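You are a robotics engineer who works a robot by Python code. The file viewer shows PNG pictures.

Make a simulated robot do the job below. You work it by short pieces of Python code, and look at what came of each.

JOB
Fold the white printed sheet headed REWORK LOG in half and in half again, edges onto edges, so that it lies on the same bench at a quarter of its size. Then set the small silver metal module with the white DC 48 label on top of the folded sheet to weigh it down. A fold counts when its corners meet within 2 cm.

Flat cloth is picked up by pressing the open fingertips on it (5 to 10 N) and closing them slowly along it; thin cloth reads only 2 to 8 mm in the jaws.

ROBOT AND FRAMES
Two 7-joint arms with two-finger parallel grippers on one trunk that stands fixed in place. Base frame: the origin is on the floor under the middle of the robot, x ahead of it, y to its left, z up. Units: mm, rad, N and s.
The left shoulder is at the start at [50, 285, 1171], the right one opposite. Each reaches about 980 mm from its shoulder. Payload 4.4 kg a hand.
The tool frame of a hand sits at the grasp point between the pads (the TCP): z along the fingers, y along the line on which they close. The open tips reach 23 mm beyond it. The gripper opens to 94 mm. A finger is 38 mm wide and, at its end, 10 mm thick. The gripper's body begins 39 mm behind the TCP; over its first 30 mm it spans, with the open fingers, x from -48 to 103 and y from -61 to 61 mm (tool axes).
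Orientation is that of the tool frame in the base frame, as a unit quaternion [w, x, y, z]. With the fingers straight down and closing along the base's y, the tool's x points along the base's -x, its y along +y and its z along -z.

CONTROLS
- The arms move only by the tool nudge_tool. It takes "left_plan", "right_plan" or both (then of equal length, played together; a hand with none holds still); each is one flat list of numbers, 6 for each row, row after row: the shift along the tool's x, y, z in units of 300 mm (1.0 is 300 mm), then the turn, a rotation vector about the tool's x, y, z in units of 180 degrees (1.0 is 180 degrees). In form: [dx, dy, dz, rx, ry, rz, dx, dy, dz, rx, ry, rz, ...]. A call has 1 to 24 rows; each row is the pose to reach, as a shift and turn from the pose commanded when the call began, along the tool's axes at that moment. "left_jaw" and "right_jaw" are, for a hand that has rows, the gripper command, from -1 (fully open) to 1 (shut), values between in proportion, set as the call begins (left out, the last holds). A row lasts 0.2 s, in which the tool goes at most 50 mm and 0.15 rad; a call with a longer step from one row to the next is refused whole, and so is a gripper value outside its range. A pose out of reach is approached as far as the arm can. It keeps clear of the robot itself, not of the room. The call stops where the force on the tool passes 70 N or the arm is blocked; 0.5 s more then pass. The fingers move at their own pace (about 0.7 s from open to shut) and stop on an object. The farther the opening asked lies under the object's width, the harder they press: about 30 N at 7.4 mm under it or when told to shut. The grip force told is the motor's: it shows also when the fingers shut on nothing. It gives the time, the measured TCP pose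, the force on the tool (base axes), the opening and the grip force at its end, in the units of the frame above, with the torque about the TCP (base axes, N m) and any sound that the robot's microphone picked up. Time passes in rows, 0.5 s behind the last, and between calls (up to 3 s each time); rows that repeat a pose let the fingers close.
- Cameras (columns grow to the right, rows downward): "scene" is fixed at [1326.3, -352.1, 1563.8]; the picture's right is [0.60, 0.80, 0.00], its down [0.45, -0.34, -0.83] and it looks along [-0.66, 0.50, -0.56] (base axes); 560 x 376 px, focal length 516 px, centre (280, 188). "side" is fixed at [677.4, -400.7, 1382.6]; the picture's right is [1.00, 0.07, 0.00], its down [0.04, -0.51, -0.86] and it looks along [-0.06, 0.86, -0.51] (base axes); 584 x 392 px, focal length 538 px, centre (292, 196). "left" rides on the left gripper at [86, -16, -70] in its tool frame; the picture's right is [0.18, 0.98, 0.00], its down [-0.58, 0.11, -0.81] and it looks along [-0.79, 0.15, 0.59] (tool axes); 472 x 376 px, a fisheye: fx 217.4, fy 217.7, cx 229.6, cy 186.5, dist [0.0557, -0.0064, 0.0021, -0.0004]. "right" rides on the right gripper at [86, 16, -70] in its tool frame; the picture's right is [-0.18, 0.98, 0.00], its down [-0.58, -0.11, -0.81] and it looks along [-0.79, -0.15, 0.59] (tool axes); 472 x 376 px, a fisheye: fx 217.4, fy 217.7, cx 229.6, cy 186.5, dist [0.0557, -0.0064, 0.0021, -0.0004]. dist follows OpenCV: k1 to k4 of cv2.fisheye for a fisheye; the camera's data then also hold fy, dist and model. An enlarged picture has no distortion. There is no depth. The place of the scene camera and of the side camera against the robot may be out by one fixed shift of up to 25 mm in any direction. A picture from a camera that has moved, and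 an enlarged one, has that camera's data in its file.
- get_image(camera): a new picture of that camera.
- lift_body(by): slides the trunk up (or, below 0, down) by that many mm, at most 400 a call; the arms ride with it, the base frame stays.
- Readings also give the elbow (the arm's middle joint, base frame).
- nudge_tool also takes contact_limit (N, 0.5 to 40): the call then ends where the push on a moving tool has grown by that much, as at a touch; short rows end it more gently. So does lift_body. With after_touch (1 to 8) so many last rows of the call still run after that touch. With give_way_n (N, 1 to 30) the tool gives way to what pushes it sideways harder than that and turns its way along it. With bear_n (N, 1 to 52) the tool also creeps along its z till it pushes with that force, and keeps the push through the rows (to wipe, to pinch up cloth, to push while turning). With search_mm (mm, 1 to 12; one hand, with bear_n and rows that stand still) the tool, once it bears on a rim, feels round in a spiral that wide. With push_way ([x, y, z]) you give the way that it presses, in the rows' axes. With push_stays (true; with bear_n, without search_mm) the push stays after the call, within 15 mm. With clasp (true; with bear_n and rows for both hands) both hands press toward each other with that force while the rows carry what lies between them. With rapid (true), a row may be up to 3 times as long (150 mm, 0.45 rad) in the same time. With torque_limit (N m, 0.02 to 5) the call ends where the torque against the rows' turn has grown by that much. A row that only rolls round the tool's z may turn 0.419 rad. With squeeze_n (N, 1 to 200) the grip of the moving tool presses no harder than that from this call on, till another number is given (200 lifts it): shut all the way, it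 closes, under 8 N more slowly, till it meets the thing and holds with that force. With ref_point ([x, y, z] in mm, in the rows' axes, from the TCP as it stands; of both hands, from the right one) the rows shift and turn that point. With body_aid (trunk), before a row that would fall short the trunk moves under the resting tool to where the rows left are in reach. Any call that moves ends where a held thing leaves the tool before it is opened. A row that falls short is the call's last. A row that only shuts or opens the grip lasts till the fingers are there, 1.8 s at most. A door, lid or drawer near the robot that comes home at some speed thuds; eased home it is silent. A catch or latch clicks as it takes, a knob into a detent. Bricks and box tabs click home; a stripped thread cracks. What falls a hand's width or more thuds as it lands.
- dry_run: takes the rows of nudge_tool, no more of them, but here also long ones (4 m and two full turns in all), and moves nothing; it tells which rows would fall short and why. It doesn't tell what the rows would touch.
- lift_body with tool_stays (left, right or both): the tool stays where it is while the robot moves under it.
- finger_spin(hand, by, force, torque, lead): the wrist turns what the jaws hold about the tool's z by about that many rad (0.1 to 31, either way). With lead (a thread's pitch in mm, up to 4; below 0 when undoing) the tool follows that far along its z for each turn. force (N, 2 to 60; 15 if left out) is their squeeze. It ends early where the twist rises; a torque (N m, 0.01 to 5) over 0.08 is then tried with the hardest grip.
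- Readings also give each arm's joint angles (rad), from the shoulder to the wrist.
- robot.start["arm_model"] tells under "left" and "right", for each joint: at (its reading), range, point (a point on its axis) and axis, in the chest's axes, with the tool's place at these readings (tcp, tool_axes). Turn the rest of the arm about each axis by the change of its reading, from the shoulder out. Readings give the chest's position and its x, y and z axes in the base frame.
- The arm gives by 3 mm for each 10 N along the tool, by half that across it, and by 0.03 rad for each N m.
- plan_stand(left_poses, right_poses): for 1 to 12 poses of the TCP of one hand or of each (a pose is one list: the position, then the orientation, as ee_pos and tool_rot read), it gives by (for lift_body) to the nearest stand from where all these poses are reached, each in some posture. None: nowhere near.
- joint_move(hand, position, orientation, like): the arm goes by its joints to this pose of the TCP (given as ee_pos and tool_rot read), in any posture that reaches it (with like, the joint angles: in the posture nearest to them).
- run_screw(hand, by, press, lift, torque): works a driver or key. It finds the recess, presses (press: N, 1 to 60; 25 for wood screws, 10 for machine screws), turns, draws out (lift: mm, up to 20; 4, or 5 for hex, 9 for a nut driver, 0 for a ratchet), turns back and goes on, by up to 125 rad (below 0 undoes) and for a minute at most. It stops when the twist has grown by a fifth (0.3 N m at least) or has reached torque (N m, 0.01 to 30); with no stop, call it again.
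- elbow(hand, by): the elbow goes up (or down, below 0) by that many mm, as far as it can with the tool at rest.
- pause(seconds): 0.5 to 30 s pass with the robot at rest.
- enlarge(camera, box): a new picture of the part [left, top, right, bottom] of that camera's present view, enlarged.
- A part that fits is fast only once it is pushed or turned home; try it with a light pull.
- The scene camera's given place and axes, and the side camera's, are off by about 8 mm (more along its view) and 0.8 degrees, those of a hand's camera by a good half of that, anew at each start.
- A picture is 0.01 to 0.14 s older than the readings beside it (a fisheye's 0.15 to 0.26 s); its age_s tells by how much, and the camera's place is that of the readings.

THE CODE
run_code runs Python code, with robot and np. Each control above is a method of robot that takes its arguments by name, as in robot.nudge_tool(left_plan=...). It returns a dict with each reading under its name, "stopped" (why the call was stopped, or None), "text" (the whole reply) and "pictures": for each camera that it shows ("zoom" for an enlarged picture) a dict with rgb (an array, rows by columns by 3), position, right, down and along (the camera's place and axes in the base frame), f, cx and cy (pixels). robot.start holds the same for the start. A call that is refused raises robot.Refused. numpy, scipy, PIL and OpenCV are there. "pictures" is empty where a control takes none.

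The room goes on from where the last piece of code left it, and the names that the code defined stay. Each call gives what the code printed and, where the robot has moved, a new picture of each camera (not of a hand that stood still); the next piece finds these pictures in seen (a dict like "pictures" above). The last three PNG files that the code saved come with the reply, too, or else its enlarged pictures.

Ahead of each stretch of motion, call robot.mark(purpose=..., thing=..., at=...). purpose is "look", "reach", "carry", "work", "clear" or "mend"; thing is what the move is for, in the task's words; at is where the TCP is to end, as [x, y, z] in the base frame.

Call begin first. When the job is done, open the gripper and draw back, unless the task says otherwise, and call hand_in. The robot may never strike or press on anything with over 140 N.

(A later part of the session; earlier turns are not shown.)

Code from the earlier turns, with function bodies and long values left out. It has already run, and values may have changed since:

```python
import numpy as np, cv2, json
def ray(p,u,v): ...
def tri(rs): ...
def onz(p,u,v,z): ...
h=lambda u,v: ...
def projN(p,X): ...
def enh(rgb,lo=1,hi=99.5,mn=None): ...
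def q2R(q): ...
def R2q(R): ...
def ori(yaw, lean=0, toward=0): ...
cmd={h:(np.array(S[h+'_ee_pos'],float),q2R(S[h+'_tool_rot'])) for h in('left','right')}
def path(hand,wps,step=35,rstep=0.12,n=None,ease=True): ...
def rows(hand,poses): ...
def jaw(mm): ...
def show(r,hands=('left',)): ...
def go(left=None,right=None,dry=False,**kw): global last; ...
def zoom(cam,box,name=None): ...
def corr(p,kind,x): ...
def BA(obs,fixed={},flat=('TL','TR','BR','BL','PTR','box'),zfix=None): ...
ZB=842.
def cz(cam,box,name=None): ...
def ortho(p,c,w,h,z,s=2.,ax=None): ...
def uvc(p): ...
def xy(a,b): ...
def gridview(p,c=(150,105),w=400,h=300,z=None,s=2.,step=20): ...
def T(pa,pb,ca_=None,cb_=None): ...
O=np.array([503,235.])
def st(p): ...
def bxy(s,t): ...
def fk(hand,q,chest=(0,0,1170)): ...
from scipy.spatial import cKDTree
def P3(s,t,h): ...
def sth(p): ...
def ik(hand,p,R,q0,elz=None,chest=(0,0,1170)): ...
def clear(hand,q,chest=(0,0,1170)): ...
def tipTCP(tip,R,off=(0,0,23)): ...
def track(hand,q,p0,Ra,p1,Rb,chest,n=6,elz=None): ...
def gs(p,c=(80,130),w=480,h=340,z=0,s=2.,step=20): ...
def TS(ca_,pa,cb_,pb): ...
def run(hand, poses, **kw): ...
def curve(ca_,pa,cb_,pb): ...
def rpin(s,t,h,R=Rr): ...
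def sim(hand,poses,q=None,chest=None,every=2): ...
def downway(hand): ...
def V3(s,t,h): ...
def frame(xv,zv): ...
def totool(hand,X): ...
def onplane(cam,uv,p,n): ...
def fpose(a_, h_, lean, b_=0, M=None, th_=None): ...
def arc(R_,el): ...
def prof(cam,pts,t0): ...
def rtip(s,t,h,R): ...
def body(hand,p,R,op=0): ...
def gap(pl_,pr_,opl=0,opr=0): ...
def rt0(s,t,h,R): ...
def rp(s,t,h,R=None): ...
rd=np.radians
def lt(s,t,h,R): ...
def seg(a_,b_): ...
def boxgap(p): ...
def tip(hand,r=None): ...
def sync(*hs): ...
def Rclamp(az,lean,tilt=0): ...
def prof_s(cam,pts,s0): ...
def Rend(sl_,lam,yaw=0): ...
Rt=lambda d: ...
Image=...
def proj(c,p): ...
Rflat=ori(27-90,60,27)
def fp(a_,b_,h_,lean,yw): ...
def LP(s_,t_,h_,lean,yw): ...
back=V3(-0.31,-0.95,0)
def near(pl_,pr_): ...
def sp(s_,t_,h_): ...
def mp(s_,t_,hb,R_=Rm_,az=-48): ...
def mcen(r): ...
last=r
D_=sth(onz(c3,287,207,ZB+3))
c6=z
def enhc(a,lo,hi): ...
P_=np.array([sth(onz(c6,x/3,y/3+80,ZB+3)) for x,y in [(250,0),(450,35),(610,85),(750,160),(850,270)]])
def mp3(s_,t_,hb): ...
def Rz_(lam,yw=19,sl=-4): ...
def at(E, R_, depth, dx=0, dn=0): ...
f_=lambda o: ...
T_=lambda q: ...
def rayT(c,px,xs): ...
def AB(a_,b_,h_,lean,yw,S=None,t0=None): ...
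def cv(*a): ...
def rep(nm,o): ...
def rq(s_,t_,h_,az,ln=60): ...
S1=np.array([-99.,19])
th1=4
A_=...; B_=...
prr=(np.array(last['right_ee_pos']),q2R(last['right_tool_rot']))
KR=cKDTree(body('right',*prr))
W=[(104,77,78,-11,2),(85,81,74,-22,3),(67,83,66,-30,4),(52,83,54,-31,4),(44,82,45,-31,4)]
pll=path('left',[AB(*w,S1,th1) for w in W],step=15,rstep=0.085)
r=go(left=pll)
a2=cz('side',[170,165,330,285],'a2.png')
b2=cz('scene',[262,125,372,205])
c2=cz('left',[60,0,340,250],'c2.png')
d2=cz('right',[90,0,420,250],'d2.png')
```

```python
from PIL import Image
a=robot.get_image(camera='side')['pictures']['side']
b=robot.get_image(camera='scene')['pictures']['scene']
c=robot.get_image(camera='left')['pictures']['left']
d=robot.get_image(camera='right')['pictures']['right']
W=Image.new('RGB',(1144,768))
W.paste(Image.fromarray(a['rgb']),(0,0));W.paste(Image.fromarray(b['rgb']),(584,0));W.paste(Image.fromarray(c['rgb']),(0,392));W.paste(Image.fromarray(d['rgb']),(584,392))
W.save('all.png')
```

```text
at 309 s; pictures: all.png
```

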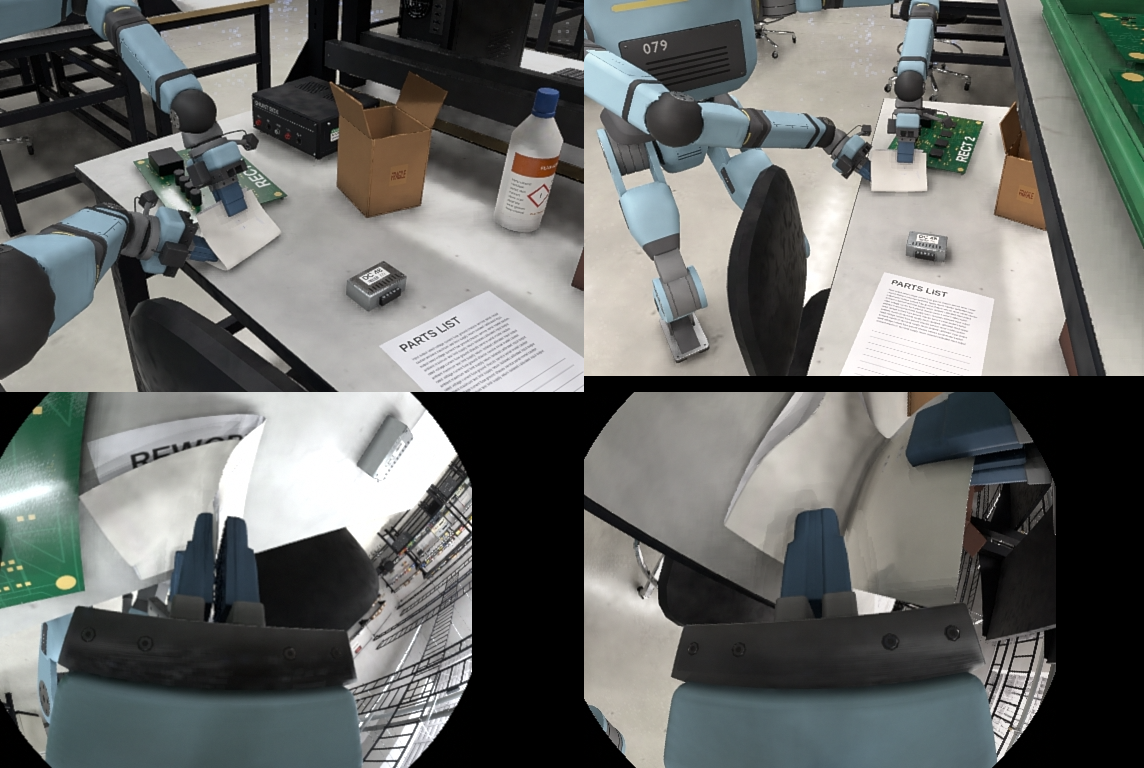

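```python
print(tip('left'),tip('right'))
print(last['text'])
p1=cz('side',[150,160,310,290],'z1.png')
p2=cz('scene',[250,100,390,210],'z2.png')
p3=cz('left',[60,0,320,210],'z3.png')
```

```text
[-57.8 104.2  47.5] [-37.6  46.2   7.5]
time_s: 309.4
left_ee_pos: [526.7, 357.7, 909.0]
left_tool_rot: [0.254, 0.874, 0.399, 0.11]
left_force: [3.1, -6.8, 4.0]
left_torque: [-0.59, -0.13, -0.03]
left_opening: 3.3
left_finger_force: 29.8
left_joint angles: [1.648, 1.246, -2.061, 2.053, 1.302, -0.634, -1.395]
left_elbow: [201.5, 673.9, 1197.8]
right_ee_pos: [491.5, 284.8, 860.9]
right_tool_rot: [0.258, 0.445, 0.741, 0.432]
right_force: [1.6, 6.4, 23.7]
right_still pressing with: 22
right_torque: [0.13, -0.44, 0.29]
right_opening: 0.0
right_finger_force: 0.1
right_joint angles: [1.377, -0.316, -2.046, 1.421, -2.873, 1.154, 0.279]
right_elbow: [433.9, -139.2, 1111.7]
left joints allow a turn about the tool's z of: [1.745, -4.363]
trunk travel left (down, up): [-274.0, 289.0]
chest position: [-3.0, -1.9, 1195.8]
chest axes: [[1.0, 0.0, 0.002], [0.0, 1.0, 0.0013], [-0.002, -0.0013, 1.0]]
at 309 s; pictures: z1.png, z2.png, z3.png
```

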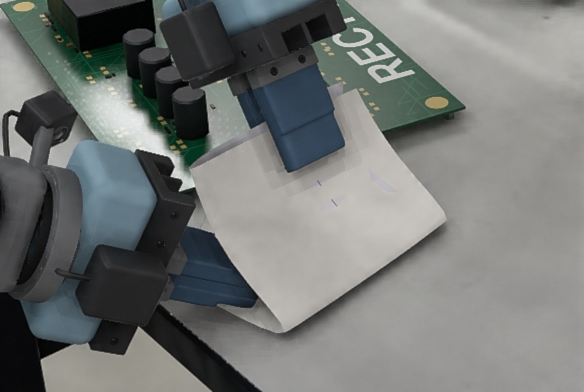

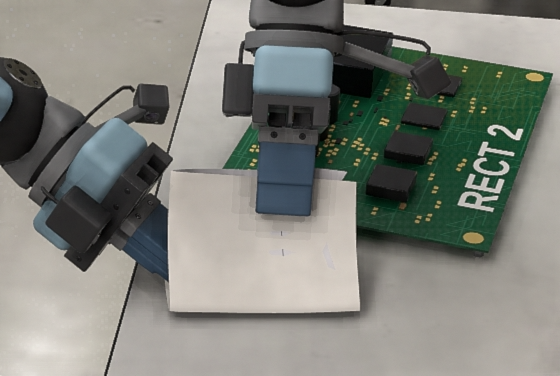

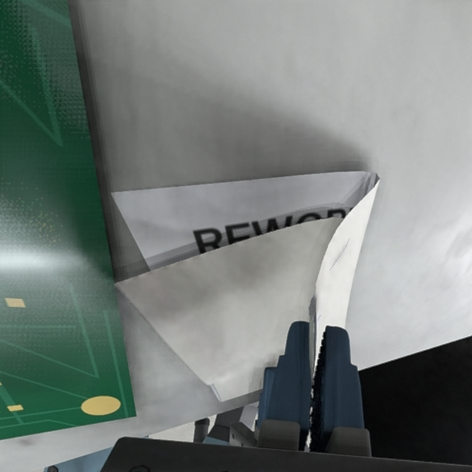

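```python
import linecache
ks=[k for k in linecache.cache if not k.endswith('.py') or 'cell' in k or 'piece' in k]
import re
for nm,a_,b_ in [('V',(281,332),(170,311)),('K',(446,221),(360,310)),('near',(191,167),(171,172)),('D',(357,90),(356,183))]:
    print(nm,TS(p1,a_,p2,b_))
print('A',sth(onz(p3,112,193,ZB+0.5)),'K',sth(onz(p3,378,176,ZB+5)))
for h_ in (5,10,15,20): print('B',h_,sth(onz(p3,116,284,ZB+h_)))
print('spine end',sth(onz(p3,222,401,ZB+1)))
p4=cz('right',[110,0,420,250],'z4.png')
p5=cz('left',[140,0,290,130],'z5.png')
```

```text
V (array([ 5.3, 32.2,  2.2]), 0.3)
K (array([-14.9, 164.4,   3.8]), 0.2)
near (array([-55.2,  23.3,  80.8]), 1.3)
D (array([-81.6, 153.1,  67.9]), 0.3)
A [-119.5  147.     0.5] K [-15.4 164.6   5. ]
B 5 [-127.9  119.5    5. ]
B 10 [-127.6  122.4   10. ]
B 15 [-127.4  125.4   15. ]
B 20 [-127.1  128.4   20. ]
spine end [-94.2  22.4   1. ]
at 309 s; pictures: z4.png, z5.png
```

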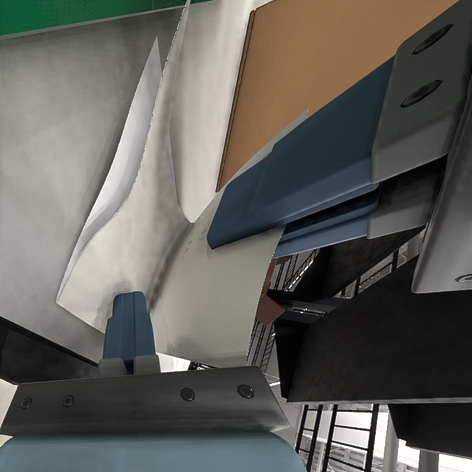

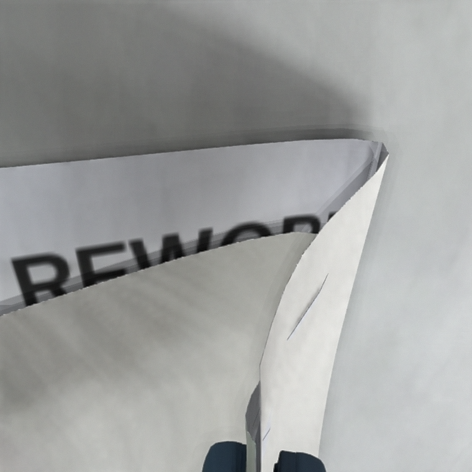

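```python
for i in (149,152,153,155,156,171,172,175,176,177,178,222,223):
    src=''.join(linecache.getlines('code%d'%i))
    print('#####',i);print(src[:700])
print('inner back edge')
o=curve(p3,[(116,284),(150,271),(200,252),(250,235),(300,222),(330,217)],p4,[(191,-5),(185,50),(177,100),(174,150),(178,195),(190,222),(205,212),(230,175)])
print('inner side edge')
o=curve(p3,[(116,284),(140,312),(170,345),(200,372),(215,390)],p4,[(191,-5),(175,50),(160,100),(145,150),(125,195),(95,232),(70,270),(56,303)])
```

```text
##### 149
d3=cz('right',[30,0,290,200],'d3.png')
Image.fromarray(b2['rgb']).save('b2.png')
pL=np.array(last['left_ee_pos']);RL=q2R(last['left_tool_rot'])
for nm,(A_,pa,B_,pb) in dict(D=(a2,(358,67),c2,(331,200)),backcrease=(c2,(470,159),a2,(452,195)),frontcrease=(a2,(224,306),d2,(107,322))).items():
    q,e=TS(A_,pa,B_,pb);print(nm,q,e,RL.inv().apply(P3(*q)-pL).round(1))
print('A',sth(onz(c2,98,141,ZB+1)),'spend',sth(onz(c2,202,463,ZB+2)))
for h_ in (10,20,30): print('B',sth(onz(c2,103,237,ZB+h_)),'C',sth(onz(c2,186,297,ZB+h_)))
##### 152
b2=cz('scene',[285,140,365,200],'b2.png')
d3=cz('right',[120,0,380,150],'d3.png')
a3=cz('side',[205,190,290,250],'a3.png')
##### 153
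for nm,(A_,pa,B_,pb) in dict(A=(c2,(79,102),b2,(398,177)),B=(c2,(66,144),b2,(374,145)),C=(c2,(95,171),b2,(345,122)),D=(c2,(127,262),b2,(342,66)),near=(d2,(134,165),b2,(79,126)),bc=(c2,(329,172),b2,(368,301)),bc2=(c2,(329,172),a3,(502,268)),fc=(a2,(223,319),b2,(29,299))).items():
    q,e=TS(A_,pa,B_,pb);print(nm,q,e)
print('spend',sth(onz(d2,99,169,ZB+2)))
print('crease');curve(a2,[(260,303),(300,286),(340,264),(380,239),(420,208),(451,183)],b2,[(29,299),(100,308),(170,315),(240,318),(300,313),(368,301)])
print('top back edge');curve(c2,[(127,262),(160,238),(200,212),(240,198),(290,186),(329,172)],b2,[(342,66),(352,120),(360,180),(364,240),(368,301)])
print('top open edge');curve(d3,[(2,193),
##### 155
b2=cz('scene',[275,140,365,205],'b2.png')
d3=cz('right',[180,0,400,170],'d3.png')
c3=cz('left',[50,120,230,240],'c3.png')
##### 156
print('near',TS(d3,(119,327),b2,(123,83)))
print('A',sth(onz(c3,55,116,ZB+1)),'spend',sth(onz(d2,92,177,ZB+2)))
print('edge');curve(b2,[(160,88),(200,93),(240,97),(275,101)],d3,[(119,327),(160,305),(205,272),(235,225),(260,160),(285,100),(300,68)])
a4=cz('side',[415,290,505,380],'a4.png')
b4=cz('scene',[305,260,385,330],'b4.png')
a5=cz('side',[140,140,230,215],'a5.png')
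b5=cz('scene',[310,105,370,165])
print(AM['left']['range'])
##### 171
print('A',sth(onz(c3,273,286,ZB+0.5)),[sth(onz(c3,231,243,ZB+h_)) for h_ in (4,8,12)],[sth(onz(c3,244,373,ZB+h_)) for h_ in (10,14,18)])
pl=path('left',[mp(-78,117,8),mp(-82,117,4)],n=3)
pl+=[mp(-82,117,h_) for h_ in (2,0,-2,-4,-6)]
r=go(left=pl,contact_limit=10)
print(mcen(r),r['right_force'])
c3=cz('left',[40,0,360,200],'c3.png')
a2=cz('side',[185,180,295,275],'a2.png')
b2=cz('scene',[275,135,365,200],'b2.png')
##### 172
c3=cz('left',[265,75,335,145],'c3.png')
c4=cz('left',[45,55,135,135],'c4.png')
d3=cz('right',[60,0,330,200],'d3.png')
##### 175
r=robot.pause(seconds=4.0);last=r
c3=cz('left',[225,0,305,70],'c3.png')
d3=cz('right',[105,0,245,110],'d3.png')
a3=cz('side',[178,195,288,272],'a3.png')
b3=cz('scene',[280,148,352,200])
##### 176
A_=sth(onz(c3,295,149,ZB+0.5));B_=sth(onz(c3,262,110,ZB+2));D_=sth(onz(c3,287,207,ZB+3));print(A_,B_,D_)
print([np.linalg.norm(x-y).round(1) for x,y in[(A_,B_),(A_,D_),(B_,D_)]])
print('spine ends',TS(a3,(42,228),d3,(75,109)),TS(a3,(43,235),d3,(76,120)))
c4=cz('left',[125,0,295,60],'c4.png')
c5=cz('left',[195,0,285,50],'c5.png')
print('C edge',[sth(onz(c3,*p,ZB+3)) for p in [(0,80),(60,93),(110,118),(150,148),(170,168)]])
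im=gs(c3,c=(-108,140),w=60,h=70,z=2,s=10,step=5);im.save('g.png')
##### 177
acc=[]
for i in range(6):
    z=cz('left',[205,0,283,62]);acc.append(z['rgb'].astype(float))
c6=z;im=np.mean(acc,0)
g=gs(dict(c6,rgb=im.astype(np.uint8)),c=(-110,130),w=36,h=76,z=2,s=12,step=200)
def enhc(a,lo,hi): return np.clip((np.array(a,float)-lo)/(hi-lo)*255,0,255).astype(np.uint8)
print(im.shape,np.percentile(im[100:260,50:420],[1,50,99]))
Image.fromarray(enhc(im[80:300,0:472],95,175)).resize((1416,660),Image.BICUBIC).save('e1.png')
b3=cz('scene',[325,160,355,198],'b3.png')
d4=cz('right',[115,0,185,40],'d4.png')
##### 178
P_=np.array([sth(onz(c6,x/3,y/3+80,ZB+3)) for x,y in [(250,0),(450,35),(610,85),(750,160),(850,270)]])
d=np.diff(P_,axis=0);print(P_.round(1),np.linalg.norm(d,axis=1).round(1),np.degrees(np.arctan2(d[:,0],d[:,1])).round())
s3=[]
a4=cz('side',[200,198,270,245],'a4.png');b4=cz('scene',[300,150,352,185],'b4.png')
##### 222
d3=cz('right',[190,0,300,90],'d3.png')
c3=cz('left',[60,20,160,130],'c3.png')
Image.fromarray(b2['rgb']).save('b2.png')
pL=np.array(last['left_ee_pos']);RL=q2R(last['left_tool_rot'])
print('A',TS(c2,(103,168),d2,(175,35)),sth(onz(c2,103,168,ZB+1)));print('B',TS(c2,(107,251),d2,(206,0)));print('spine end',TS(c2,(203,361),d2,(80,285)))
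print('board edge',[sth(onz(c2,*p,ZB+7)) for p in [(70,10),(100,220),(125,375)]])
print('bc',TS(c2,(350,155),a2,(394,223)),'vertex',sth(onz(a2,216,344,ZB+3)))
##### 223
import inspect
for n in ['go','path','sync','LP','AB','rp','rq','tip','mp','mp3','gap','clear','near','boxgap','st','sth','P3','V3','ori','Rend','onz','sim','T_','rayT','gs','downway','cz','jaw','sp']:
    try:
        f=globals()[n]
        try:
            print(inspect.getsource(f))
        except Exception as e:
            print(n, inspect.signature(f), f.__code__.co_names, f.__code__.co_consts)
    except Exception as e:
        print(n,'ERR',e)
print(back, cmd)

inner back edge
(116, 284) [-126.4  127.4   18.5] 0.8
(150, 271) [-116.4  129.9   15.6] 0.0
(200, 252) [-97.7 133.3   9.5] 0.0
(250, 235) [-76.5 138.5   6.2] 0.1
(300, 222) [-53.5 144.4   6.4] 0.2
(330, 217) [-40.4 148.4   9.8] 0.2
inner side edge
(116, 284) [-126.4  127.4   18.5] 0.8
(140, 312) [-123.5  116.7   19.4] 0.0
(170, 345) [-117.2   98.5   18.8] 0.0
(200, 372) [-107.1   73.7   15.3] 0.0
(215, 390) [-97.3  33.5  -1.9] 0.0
at 309 s; pictures: none, as the robot has not moved
```

```python
print(B_ if np.size(B_)<5 else 'x', D_, A_ if isinstance(A_,np.ndarray) else 'A overwritten')
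print(P_)
print(sth(onz(c6,100,100,ZB)))
import os
print(sorted(os.listdir('.')))
display_=None
Image.open('g.png').save('old_g.png')
Image.open('e1.png').save('old_e1.png')
```

```text
{'position': array([1339.3, -364.4, 1560. ]), 'right': array([0.6, 0.8, 0. ]), 'down': array([ 0.5, -0.3, -0.8]), 'along': array([-0.7,  0.5, -0.6]), 'f': 2427.7, 'cx': 106.1, 'cy': 296.1, 'age_s': 0.063, 'rgb': array([[[168, 164, 152],
        [169, 164, 152],
        [170, 166, 153],
        ...,
        [ 38,  82,  45],
        [ 47,  89,  51],
        [ 51,  90,  51]],

       [[168, 163, 152],
        [169, 164, 152],
        [169, 164, 152],
        ...,
        [ 43,  86,  49],
        [ 47,  88,  50],
        [ 52,  92,  52]],

       [[165, 161, 150],
        [167, 162, 150],
        [168, 163, 151],
        ...,
        [ 46,  87,  50],
        [ 49,  90,  51],
        [ 52,  93,  52]],

       ...,

       [[219, 213, 205],
        [219, 213, 204],
        [219, 213, 205],
        ...,
        [156, 151, 145],
        [158, 153, 147],
        [157, 153, 146]],

       [[218, 213, 205],
        [220, 214, 205],
        [219, 213, 205],
        ...,
        [156, 151, 144],
        [157, 153, 146],
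        [158, 154, 148]],

       [[220, 215, 207],
        [220, 213, 205],
        [219, 213, 205],
        ...,
        [157, 153, 145],
        [158, 154, 147],
        [159, 156, 148]]], shape=(376, 560, 3), dtype=uint8)} [-105.8  159.8    3. ] A overwritten
[[-114.1  101.2    3. ]
 [-114.4  111.7    3. ]
 [-113.6  120.4    3. ]
 [-111.7  128.4    3. ]
 [-107.9  134.9    3. ]]
[-110.8  103.8    0. ]
['.link', '.mark', '.new', '.shown', 'a.png', 'a2.png', 'a3.png', 'a4.png', 'a5.png', 'all.png', 'b.png', 'b2.png', 'b3.png', 'b4.png', 'b5.png', 'c.png', 'c2.png', 'c3.png', 'c4.png', 'c5.png', 'c6.png', 'c7.png', 'd2.png', 'd3.png', 'd4.png', 'd5.png', 'e1.png', 'g.png', 'left.png', 'now.json', 'pics', 'printed.txt', 'scene.png', 'side.png', 'st.png', 'v_left.png', 'v_right.png', 'v_scene.png', 'v_side.png', 'z1.png', 'z2.png', 'z3.png', 'z4.png', 'z5.png']
at 309 s; pictures: old_g.png, old_e1.png
```

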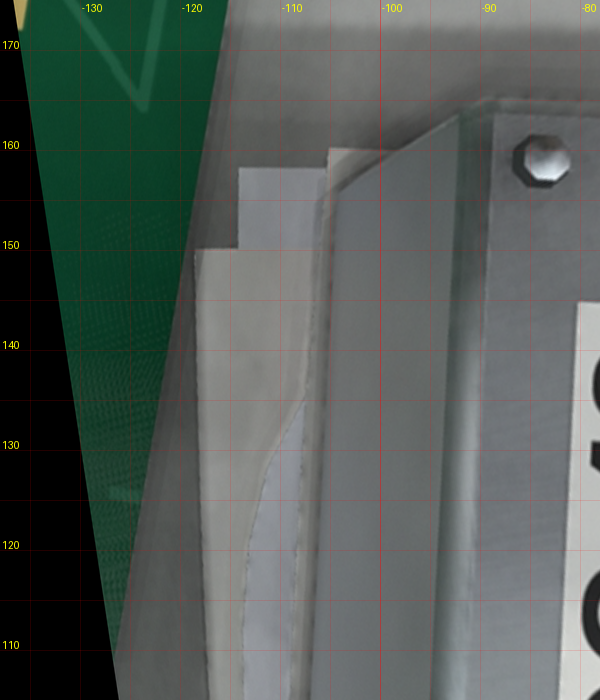

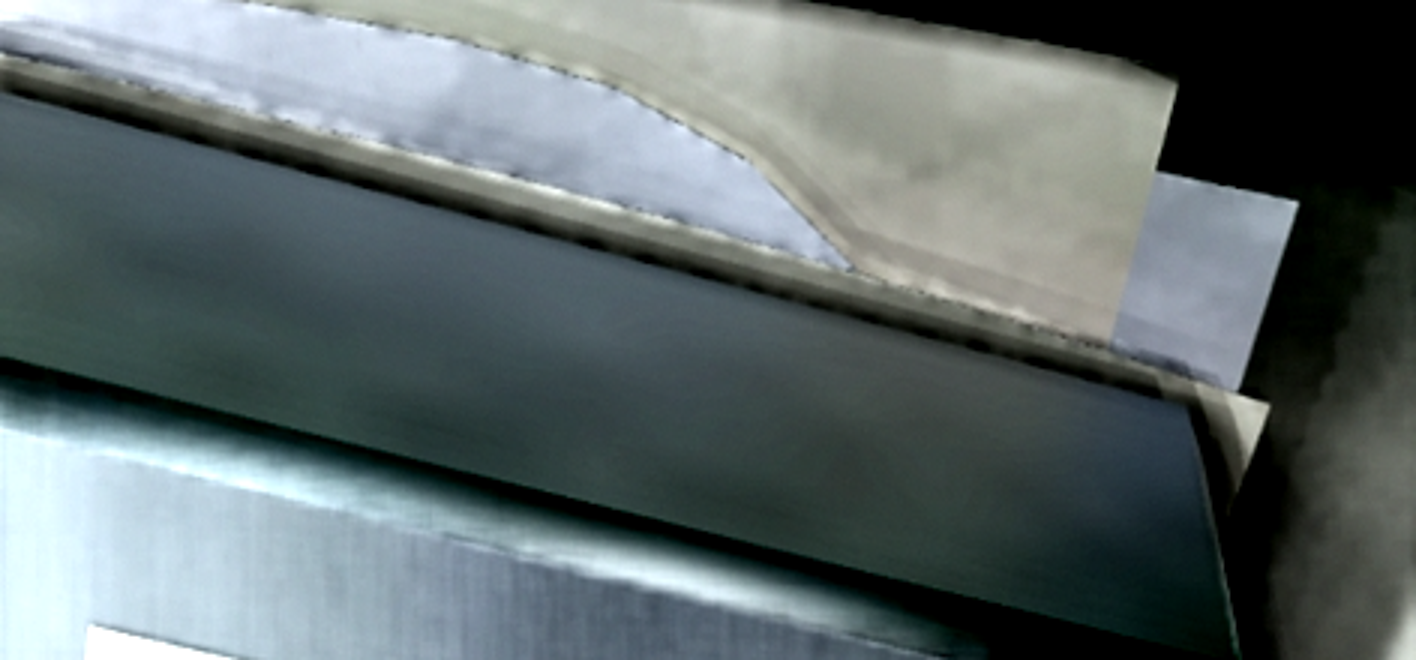

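```python
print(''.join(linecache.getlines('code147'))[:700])
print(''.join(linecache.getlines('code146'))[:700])
sp_=cv(p1,[(281,332),(262,303),(240,270),(220,235),(203,198),(191,167)],p2,[(170,311),(168,280),(167,240),(168,200),(171,172)])
print(np.round(sp_,1))
SPN=np.array([P3(*q) for q in sp_]);SPN=np.vstack([np.linspace(SPN[i],SPN[i+1],8) for i in range(len(SPN)-1)])
pr=np.array(last['right_ee_pos']);Rr=q2R(last['right_tool_rot'])
for d in [(0,0,0),(0,0,8),(-4,0,11),(-9,-13,13),(-18,-40,15)]:
    print(d,round(cKDTree(body('right',pr+V3(*d),Rr)).query(SPN)[0].min(),1),gap(cmd['left'],(pr+V3(*d),Rr)))
print(st(O+back[:2]*10))
def CF(a_,b_,h_,lean,yw,V,th):
    t0=rd(th);q=np.array(V)+a_*np.array([np.cos(t0),np.sin(t0)])+b_*np.array([-np.sin(t0),np.cos(t0)])
    return LP(q[0],q[1],h_,lean,yw)
for s_c in (-14,-18,-22):
    sim('right',[(rp(s_c,44,26,Rflat),Rflat),(rp(s_c,44,0,Rflat),Rflat)],every=1)
```

```text
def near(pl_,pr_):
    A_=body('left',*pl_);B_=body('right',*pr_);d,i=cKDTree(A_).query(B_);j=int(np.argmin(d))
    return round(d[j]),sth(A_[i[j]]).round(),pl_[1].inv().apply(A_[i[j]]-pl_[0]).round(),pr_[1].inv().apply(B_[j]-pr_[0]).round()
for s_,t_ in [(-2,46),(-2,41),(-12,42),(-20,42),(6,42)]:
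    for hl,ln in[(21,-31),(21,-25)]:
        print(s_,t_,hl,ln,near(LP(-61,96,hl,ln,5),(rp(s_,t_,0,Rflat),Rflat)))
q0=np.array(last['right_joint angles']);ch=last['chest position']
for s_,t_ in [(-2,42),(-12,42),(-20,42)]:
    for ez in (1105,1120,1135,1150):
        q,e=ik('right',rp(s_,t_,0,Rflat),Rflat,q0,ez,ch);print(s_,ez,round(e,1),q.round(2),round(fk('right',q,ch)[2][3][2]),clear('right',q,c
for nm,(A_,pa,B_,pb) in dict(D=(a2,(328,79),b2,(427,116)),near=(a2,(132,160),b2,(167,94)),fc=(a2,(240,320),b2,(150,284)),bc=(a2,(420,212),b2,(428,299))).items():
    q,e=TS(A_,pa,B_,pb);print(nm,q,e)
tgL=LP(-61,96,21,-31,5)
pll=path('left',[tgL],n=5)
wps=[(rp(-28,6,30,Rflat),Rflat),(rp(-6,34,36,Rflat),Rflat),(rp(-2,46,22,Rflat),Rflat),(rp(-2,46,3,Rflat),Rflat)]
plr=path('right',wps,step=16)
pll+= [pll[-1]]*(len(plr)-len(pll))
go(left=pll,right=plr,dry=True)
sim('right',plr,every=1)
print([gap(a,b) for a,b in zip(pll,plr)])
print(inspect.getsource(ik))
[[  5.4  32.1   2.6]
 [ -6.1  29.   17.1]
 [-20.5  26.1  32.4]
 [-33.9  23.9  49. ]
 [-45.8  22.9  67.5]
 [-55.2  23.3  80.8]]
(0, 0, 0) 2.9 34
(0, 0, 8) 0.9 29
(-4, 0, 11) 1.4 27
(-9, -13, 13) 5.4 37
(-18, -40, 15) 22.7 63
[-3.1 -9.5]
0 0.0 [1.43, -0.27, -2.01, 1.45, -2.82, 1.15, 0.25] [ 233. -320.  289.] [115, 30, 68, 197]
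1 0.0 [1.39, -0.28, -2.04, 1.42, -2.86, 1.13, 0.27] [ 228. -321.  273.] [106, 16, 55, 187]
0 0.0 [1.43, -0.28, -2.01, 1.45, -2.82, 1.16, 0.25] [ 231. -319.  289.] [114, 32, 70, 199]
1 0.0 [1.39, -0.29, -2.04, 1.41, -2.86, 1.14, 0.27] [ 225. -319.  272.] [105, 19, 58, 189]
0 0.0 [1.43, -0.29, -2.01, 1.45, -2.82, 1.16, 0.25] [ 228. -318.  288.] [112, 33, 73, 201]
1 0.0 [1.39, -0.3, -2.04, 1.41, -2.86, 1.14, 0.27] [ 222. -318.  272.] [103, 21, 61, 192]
at 309 s; pictures: none, as the robot has not moved
```

```python
sync('right')
pr,Rr=cmd['right']
plr=path('right',[(pr+V3(-5,-2,7),Rr),(pr+V3(-11,-16,11),Rr),(pr+V3(-15,-44,17),Rr)],n=6)
V2=(-4,30);th2=-4
pll=[cmd['left']]*4+path('left',[CF(-53,81,46,-31,-9,V2,th2)],n=6)
plr+=[plr[-1]]*(len(pll)-len(plr))
print([gap(a,b) for a,b in zip(pll,plr)])
robot.mark(purpose='work',thing='second fold of the REWORK LOG sheet, again',at=[float(x) for x in CF(-66,81,20,-31,-9,V2,th2)[0]])
r=go(left=pll,right=plr)
print(tip('left'),tip('right'))
a2=cz('side',[170,165,330,285],'a2.png')
b2=cz('scene',[262,125,372,205])
c2=cz('left',[60,0,340,250],'c2.png')
d2=cz('right',[90,0,420,250],'d2.png')
```

```text
[30, 33, 42, 51, 63, 72, 75, 79, 82, 84]
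t 311.8 stopped None
left pos [543.2, 362.3, 908.6] z [ 31. -42. -85.] y [ 50. -69.  52.] F [-1.1, 0.3, 3.8] T [-0.09, -0.11, 0.0] open 2.8 grip 30.1 elbow [212.1, 673.9, 1195.9] q [1.644, 1.218, -2.04, 1.963, 1.58, -0.656, -1.836]
right pos [449.7, 262.9, 870.2] z [ 76.  40. -51.] y [46. 24. 86.] F [-0.3, 0.0, 0.4] T [-0.04, -0.03, 0.03] open 0.0 grip 0.1 elbow [439.1, -150.8, 1114.5] q [1.393, -0.284, -2.035, 1.574, -2.861, 1.272, 0.305]
chest [0.5, 0.1, 1193.9]
[-49.8 116.7  47. ] [-51.6   0.9  16.4]
at 312 s; pictures: scene, right, left, side, a2.png, c2.png, d2.png
```

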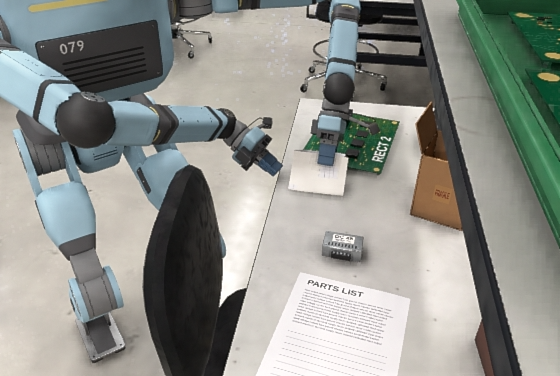

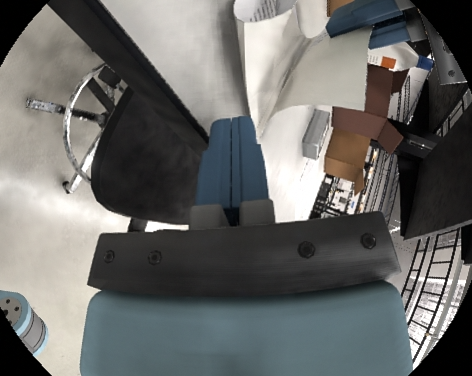

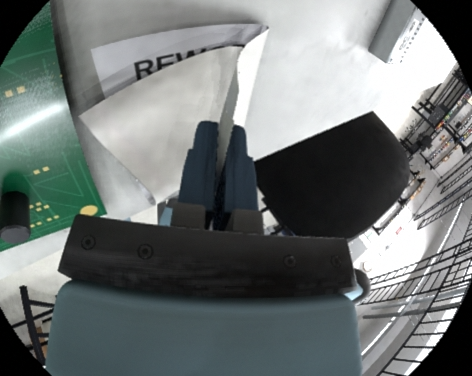

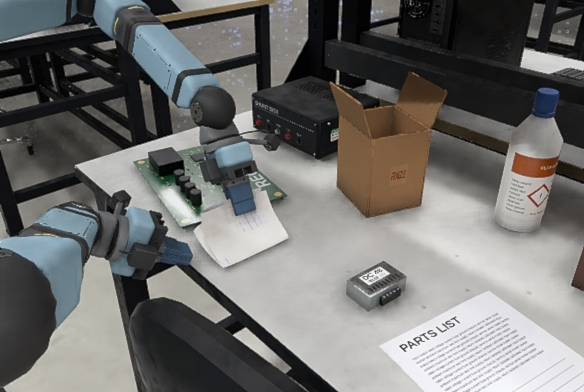

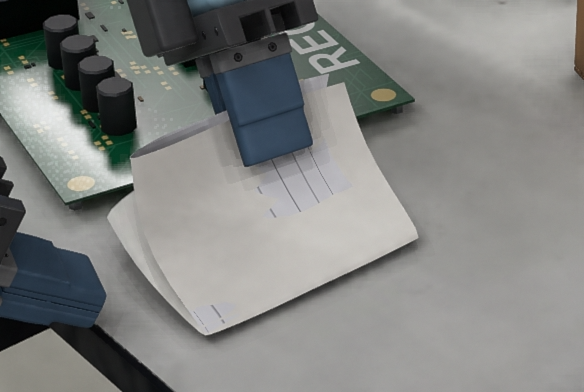

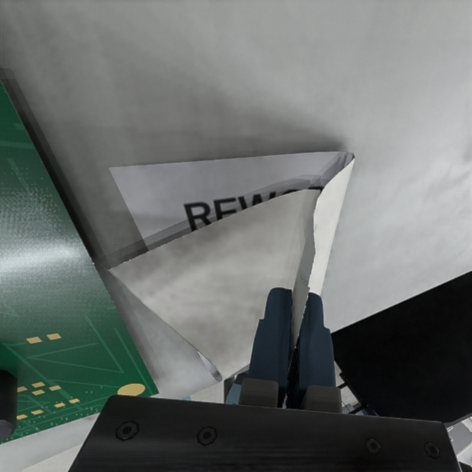

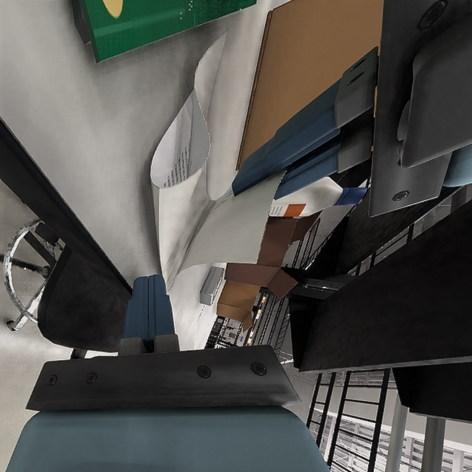

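```python
Image.fromarray(b2['rgb']).save('b2.png')
print('A',sth(onz(c2,109,167,ZB+.5)),TS(c2,(109,167),d2,(193,92)))
print('B',TS(c2,(108,269),d2,(226,30)))
print('K',TS(c2,(353,155),a2,(417,238)))
print('V',sth(onz(a2,207,335,ZB+2)),TS(a2,(207,335),d2,(169,290)))
print('spine end',TS(a2,(107,217),d2,(159,188)),TS(c2,(221,380),d2,(159,188)))
print('near',TS(a2,(132,157),d2,(255,263)))
print('pcb edge',[sth(onz(c2,*p,ZB+7)) for p in [(2,80),(95,265),(157,392)]])
d3=cz('right',[170,0,330,150],'d3.png')
c3=cz('left',[170,10,290,150],'c3.png')
```

```text
A [-99.4 171.5   0.5] (array([-97.5, 166.8, -11.9]), 2.6)
B (array([-117. ,  146.6,   16.8]), 0.6)
K (array([  6. , 164.4,   5. ]), 0.8)
V [-3.3 33.5  2. ] (array([-3.8, 35. ,  2.8]), 1.7)
spine end (array([-104.5,   40.7,   18.3]), 0.3) (array([-101.3,   41.4,   18.8]), 2.8)
near (array([-64.3,  36.6,  75.5]), 1.0)
pcb edge [array([-111.6,  192.4,    7. ]), array([-121.6,  143.5,    7. ]), array([-143.6,   41.1,    7. ])]
at 312 s; pictures: b2.png, d3.png, c3.png
```

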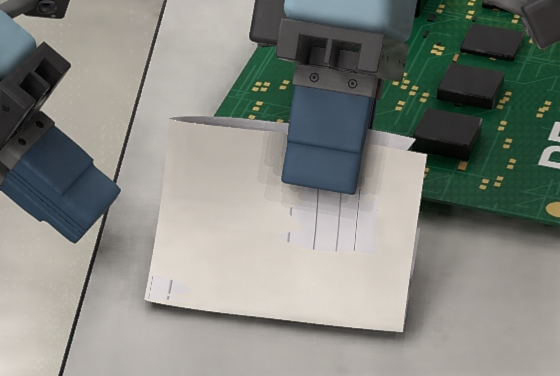

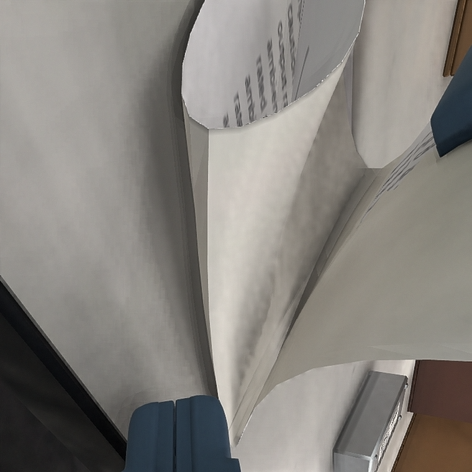

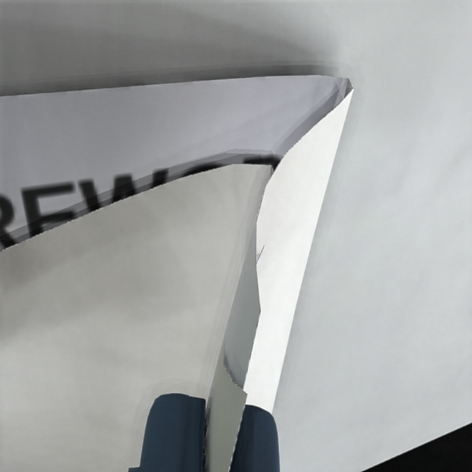

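```python
pll=path('left',[CF(-59,81,34,-31,-9,V2,th2),CF(-65,81,20,-31,-9,V2,th2)],n=9)
wps=[(rp(-36,6,32,Rflat),Rflat),(rp(-21,22,44,Rflat),Rflat),(rp(-17,46,28,Rflat),Rflat)]
plr=path('right',wps,n=9)
print([gap(a,b) for a,b in zip(pll,plr)])
robot.mark(purpose='work',thing='second fold of the REWORK LOG sheet, again',at=[float(x) for x in pll[-1][0]])
r=go(left=pll,right=plr)
print(tip('left'),tip('right'))
a2=cz('side',[170,165,330,285],'a2.png')
b2=cz('scene',[270,130,370,205])
c2=cz('left',[40,0,320,250],'c2.png')
d2=cz('right',[90,0,420,250],'d2.png')
```

```text
[82, 78, 73, 68, 62, 59, 54, 46, 42]
t 314.0 stopped None
left pos [535.2, 371.3, 885.3] z [ 32. -42. -85.] y [ 50. -69.  53.] F [1.0, -0.2, 4.7] T [-0.25, -0.34, 0.02] open 5.0 grip 30.2 elbow [208.0, 672.9, 1192.1] q [1.587, 1.227, -2.053, 1.948, 1.552, -0.592, -1.861]
right pos [511.2, 271.0, 883.1] z [ 77.  38. -52.] y [46. 23. 86.] F [0.3, 0.3, 1.3] T [0.04, -0.01, 0.01] open 0.0 grip 0.1 elbow [444.9, -153.2, 1128.6] q [1.414, -0.278, -2.012, 1.442, -2.812, 1.152, 0.243]
chest [-0.2, 0.9, 1198.7]
[-61.6 117.5  23.8] [-13.4  49.9  29.2]
at 314 s; pictures: scene, right, left, side, a2.png, c2.png, d2.png
```

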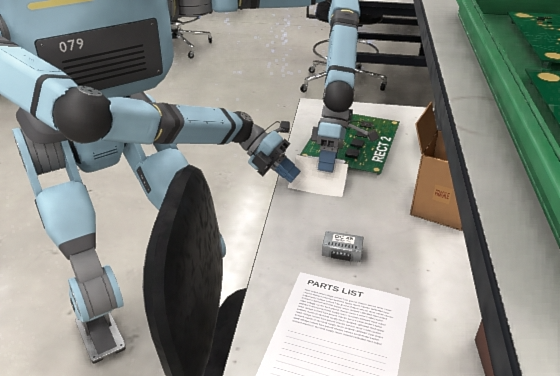

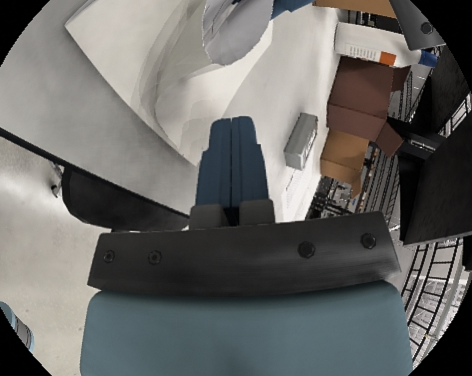

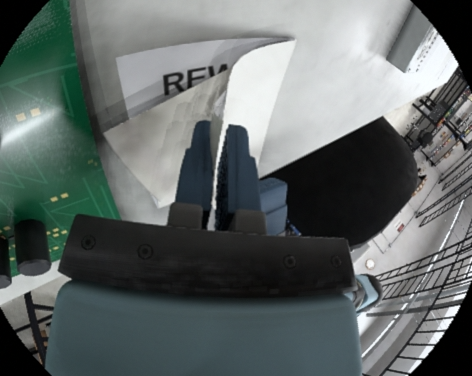

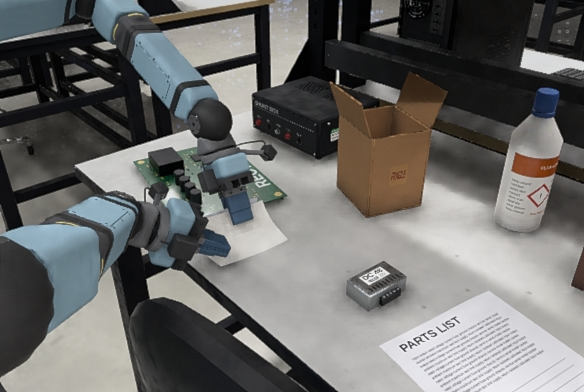

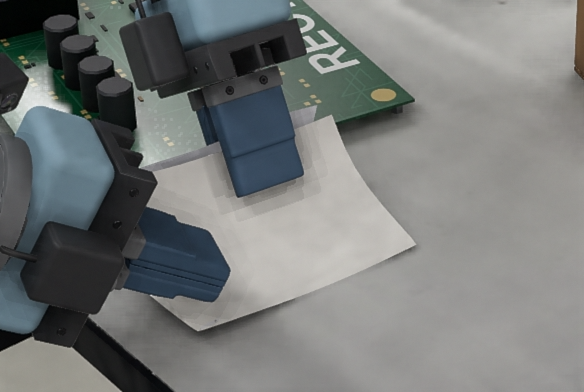

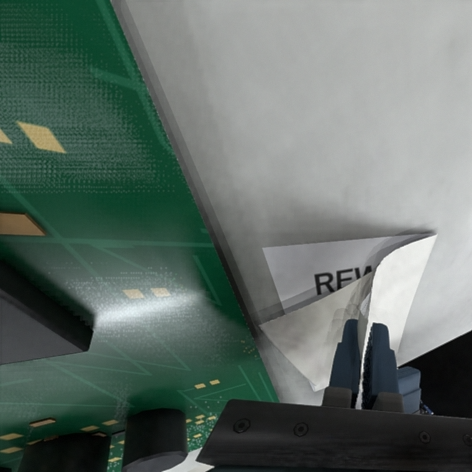

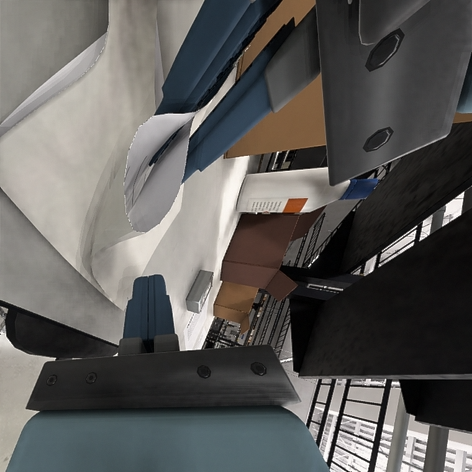

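```python
Image.fromarray(b2['rgb']).save('b2.png')
print('A',sth(onz(c2,262,247,ZB+.5)))
print('B',[sth(onz(c2,260,324,ZB+h_)) for h_ in (5,10,15)])
print('K',TS(c2,(436,235),a2,(415,245)))
print('V',[sth(onz(a2,199,331,ZB+h_)) for h_ in (2,8)])
print('spine end',sth(onz(c2,314,391,ZB+2)),TS(c2,(314,391),d2,(-2,188)))
print('pcb edge',[sth(onz(c2,*p,ZB+7)) for p in [(109,0),(200,222),(276,398)]])
c3=cz('left',[85,20,305,225],'c3.png')
d3=cz('right',[50,0,300,190],'d3.png')
```

```text
A [-100.1  175.4    0.5]
B [array([-116.5,  144. ,    5. ]), array([-115.9,  147.7,   10. ]), array([-115.3,  151.5,   15. ])]
K (array([  4.1, 164.5,  -0.7]), 0.7)
V [array([-8.6, 32.3,  2. ]), array([-2. , 28.3,  8. ])]
spine end [-108.2   49.8    2. ] (array([-105.8,   39.4,   -3.5]), 2.6)
pcb edge [array([-108.1,  218.2,    7. ]), array([-114.9,  187.2,    7. ]), array([-136.9,   74.4,    7. ])]
at 314 s; pictures: b2.png, c3.png, d3.png
```

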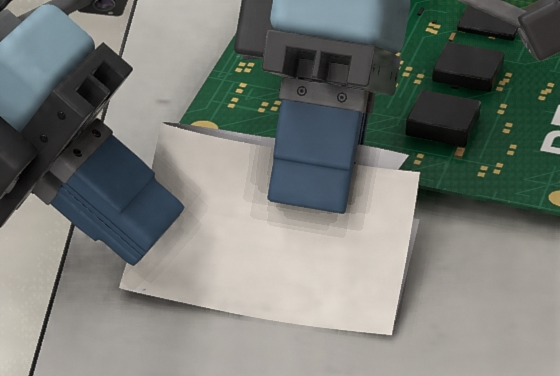

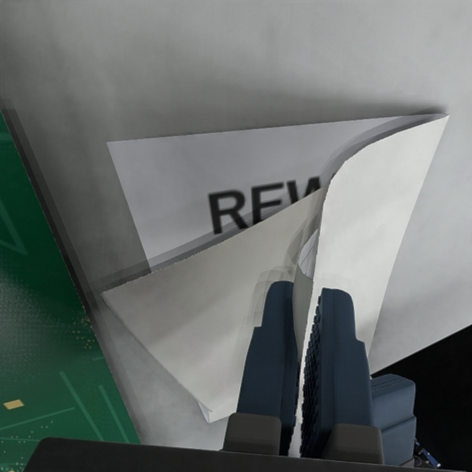

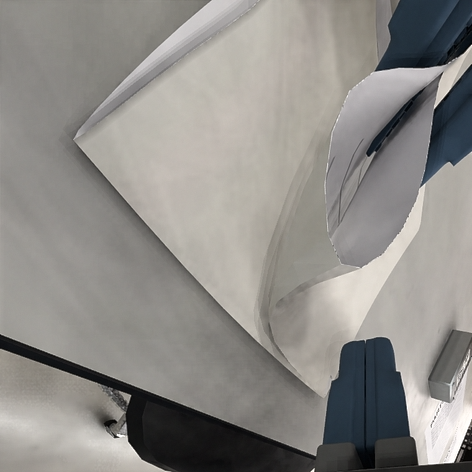

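```python
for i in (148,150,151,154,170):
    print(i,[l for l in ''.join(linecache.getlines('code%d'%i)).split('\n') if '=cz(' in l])
pL=np.array(last['left_ee_pos']);RL=q2R(last['left_tool_rot'])
def moved(c,pose):
    q=dict(c);M=pose[1]*RL.inv()
    q['position']=pose[0]+M.apply(np.array(c['position'])-pL)
    for k in('right','down','along'): q[k]=M.apply(c[k])
    return q
def oldbox(i):
    l=[l for l in ''.join(linecache.getlines('code%d'%i)).split('\n') if l.startswith("c2=cz('left'")][0]
    return eval(re.search(r'\[.*?\]',l).group(0))
z=moved(cz('left',oldbox(148)),LP(-71,104,22,-31,-5))
print('first try, same stage: A',sth(onz(z,98,141,ZB+.5)),'spend',sth(onz(z,202,463,ZB+2)),'B',[sth(onz(z,103,237,ZB+h_)) for h_ in (5,10,15)])
z=moved(cz('left',oldbox(151)),LP(-30,108,78,0,-4))
print('after release: A',sth(onz(z,79,102,ZB+.5)),'B',[sth(onz(z,66,144,ZB+h_)) for h_ in (5,10,15)],'C',[sth(onz(z,95,171,ZB+h_)) for h_ in (15,25,35)],'D',[sth(onz(z,127,262,ZB+h_)) for h_ in (40,50,60)])
Image.fromarray(c3['rgb']).save('c3.png')
```

```text
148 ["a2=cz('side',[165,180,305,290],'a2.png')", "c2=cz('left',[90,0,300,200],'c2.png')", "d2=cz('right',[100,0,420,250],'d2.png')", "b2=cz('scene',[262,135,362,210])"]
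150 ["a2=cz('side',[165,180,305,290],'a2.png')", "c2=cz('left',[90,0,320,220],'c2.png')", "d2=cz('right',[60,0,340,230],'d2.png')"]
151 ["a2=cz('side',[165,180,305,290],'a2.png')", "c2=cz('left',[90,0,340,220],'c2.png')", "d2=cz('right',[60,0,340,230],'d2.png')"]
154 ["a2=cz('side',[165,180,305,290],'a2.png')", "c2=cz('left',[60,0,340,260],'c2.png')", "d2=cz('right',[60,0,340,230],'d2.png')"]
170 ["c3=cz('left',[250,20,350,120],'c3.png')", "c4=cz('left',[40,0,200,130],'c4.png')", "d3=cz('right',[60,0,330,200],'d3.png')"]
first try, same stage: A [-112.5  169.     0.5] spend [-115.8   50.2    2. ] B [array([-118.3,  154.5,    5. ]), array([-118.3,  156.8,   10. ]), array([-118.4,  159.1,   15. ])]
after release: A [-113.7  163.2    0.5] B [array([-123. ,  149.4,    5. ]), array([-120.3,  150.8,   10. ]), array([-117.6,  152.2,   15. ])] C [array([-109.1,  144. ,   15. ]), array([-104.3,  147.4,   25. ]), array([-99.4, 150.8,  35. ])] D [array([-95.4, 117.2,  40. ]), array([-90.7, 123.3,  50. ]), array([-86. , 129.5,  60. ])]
at 314 s; pictures: c3.png
```

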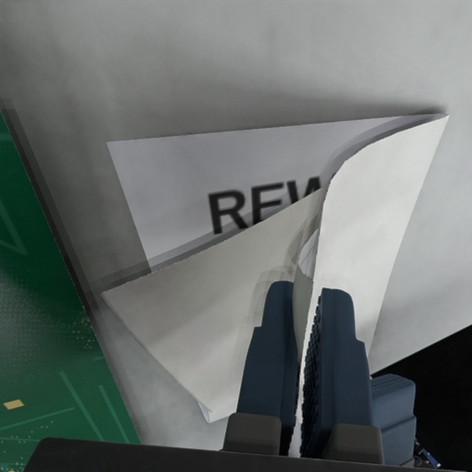

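```python
plr=path('right',[(rp(-23,46,3,Rflat),Rflat)],n=5)
robot.mark(purpose='work',thing='press the second crease of the REWORK LOG sheet',at=[float(x) for x in rp(-23,46,0,Rflat)])
r=go(right=plr)
print(tip('left'),tip('right'),r['left_force'])
a2=cz('side',[170,165,330,285],'a2.png')
c3=cz('left',[85,20,305,225],'c3.png')
d2=cz('right',[50,0,330,220],'d2.png')
```

```text
t 315.2 stopped None
right pos [504.9, 276.0, 862.1] z [ 77.  38. -51.] y [46. 23. 86.] F [1.7, -2.0, 12.1] T [0.25, -0.1, -0.08] open 0.0 grip 0.2 elbow [435.9, -143.5, 1112.3] q [1.372, -0.297, -2.037, 1.407, -2.852, 1.147, 0.265]
chest [-1.2, -0.8, 1199.4]
[-62.1 117.9  21.8] [-21.4  49.1   8.3] [0.0, 0.2, 4.1]
at 315 s; pictures: scene, right, side, a2.png, c3.png, d2.png
```

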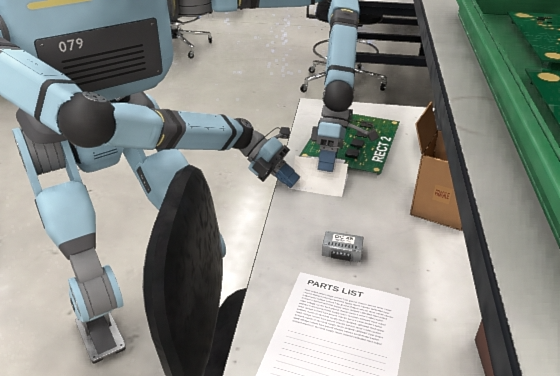

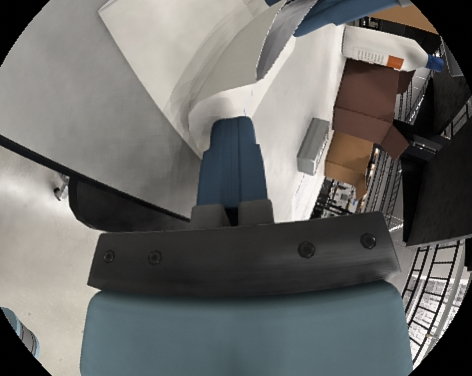

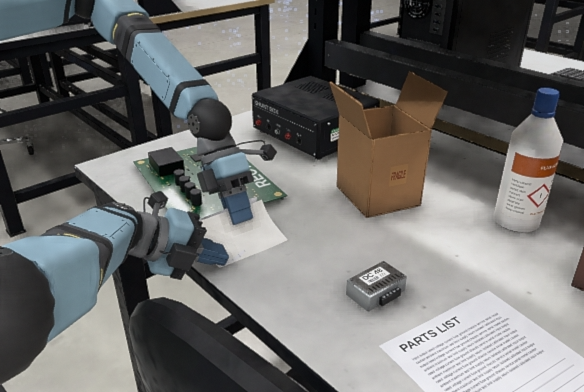

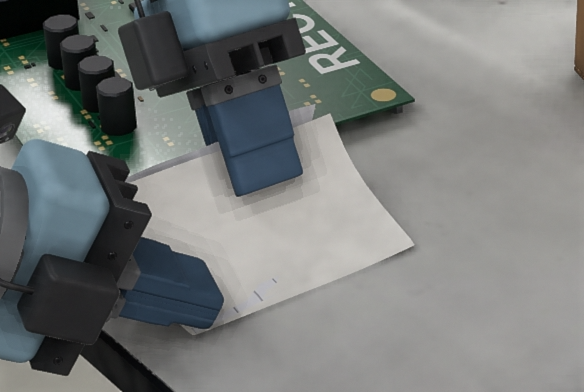

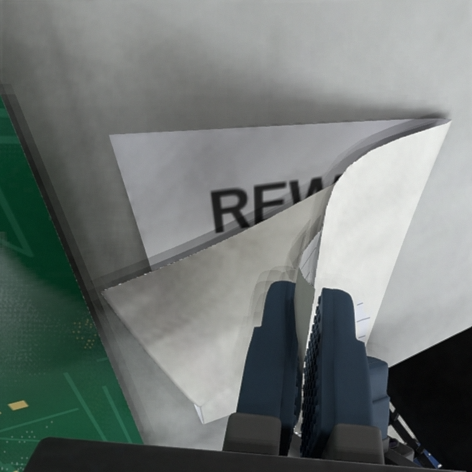

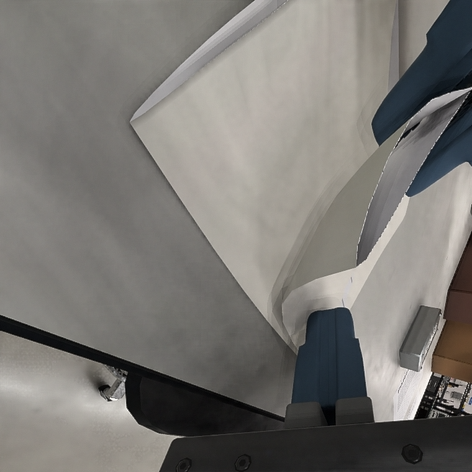

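```python
r=go(right=[cmd['right']]*2,bear_n=18,push_way=downway('right'),push_stays=True)
p0,R_=cmd['left']
robot.mark(purpose='clear',thing='let go of the folded REWORK LOG sheet',at=[float(x) for x in p0+R_.apply([0,0,-34])])
r=go(left=[(p0+np.array([0,0,3.]),R_),(p0+np.array([0,0,6.]),R_),(p0+np.array([0,0,7.]),R_)],left_jaw=jaw(16))
print(tip('left'),tip('right'),r['right_force'])
a2=cz('side',[170,165,330,285],'a2.png')
c3=cz('left',[85,20,305,225],'c3.png')
d2=cz('right',[50,0,330,220],'d2.png')
```

```text
t 315.8 stopped None
right pos [504.7, 275.9, 861.9] z [ 77.  39. -51.] y [46. 22. 86.] F [2.4, -1.2, 17.2] T [0.38, -0.11, -0.09] open 0.0 grip 0.1 elbow [439.4, -142.8, 1112.4] q [1.37, -0.295, -2.037, 1.407, -2.861, 1.147, 0.271]
chest [-1.4, -1.0, 1199.2]
t 316.7 stopped None
left pos [535.4, 371.7, 888.9] z [ 30. -41. -86.] y [ 51. -69.  51.] F [0.0, 0.1, 0.7] T [-0.03, -0.02, -0.01] open 16.1 grip 0.0 elbow [213.2, 676.1, 1191.8] q [1.597, 1.225, -2.049, 1.95, 1.56, -0.621, -1.855]
chest [-1.3, -0.9, 1199.1]
[-62.1 117.8  27.1] [-21.5  49.    8.2] [2.5, -1.4, 17.7]
at 317 s; pictures: scene, left, side, a2.png, c3.png, d2.png
```

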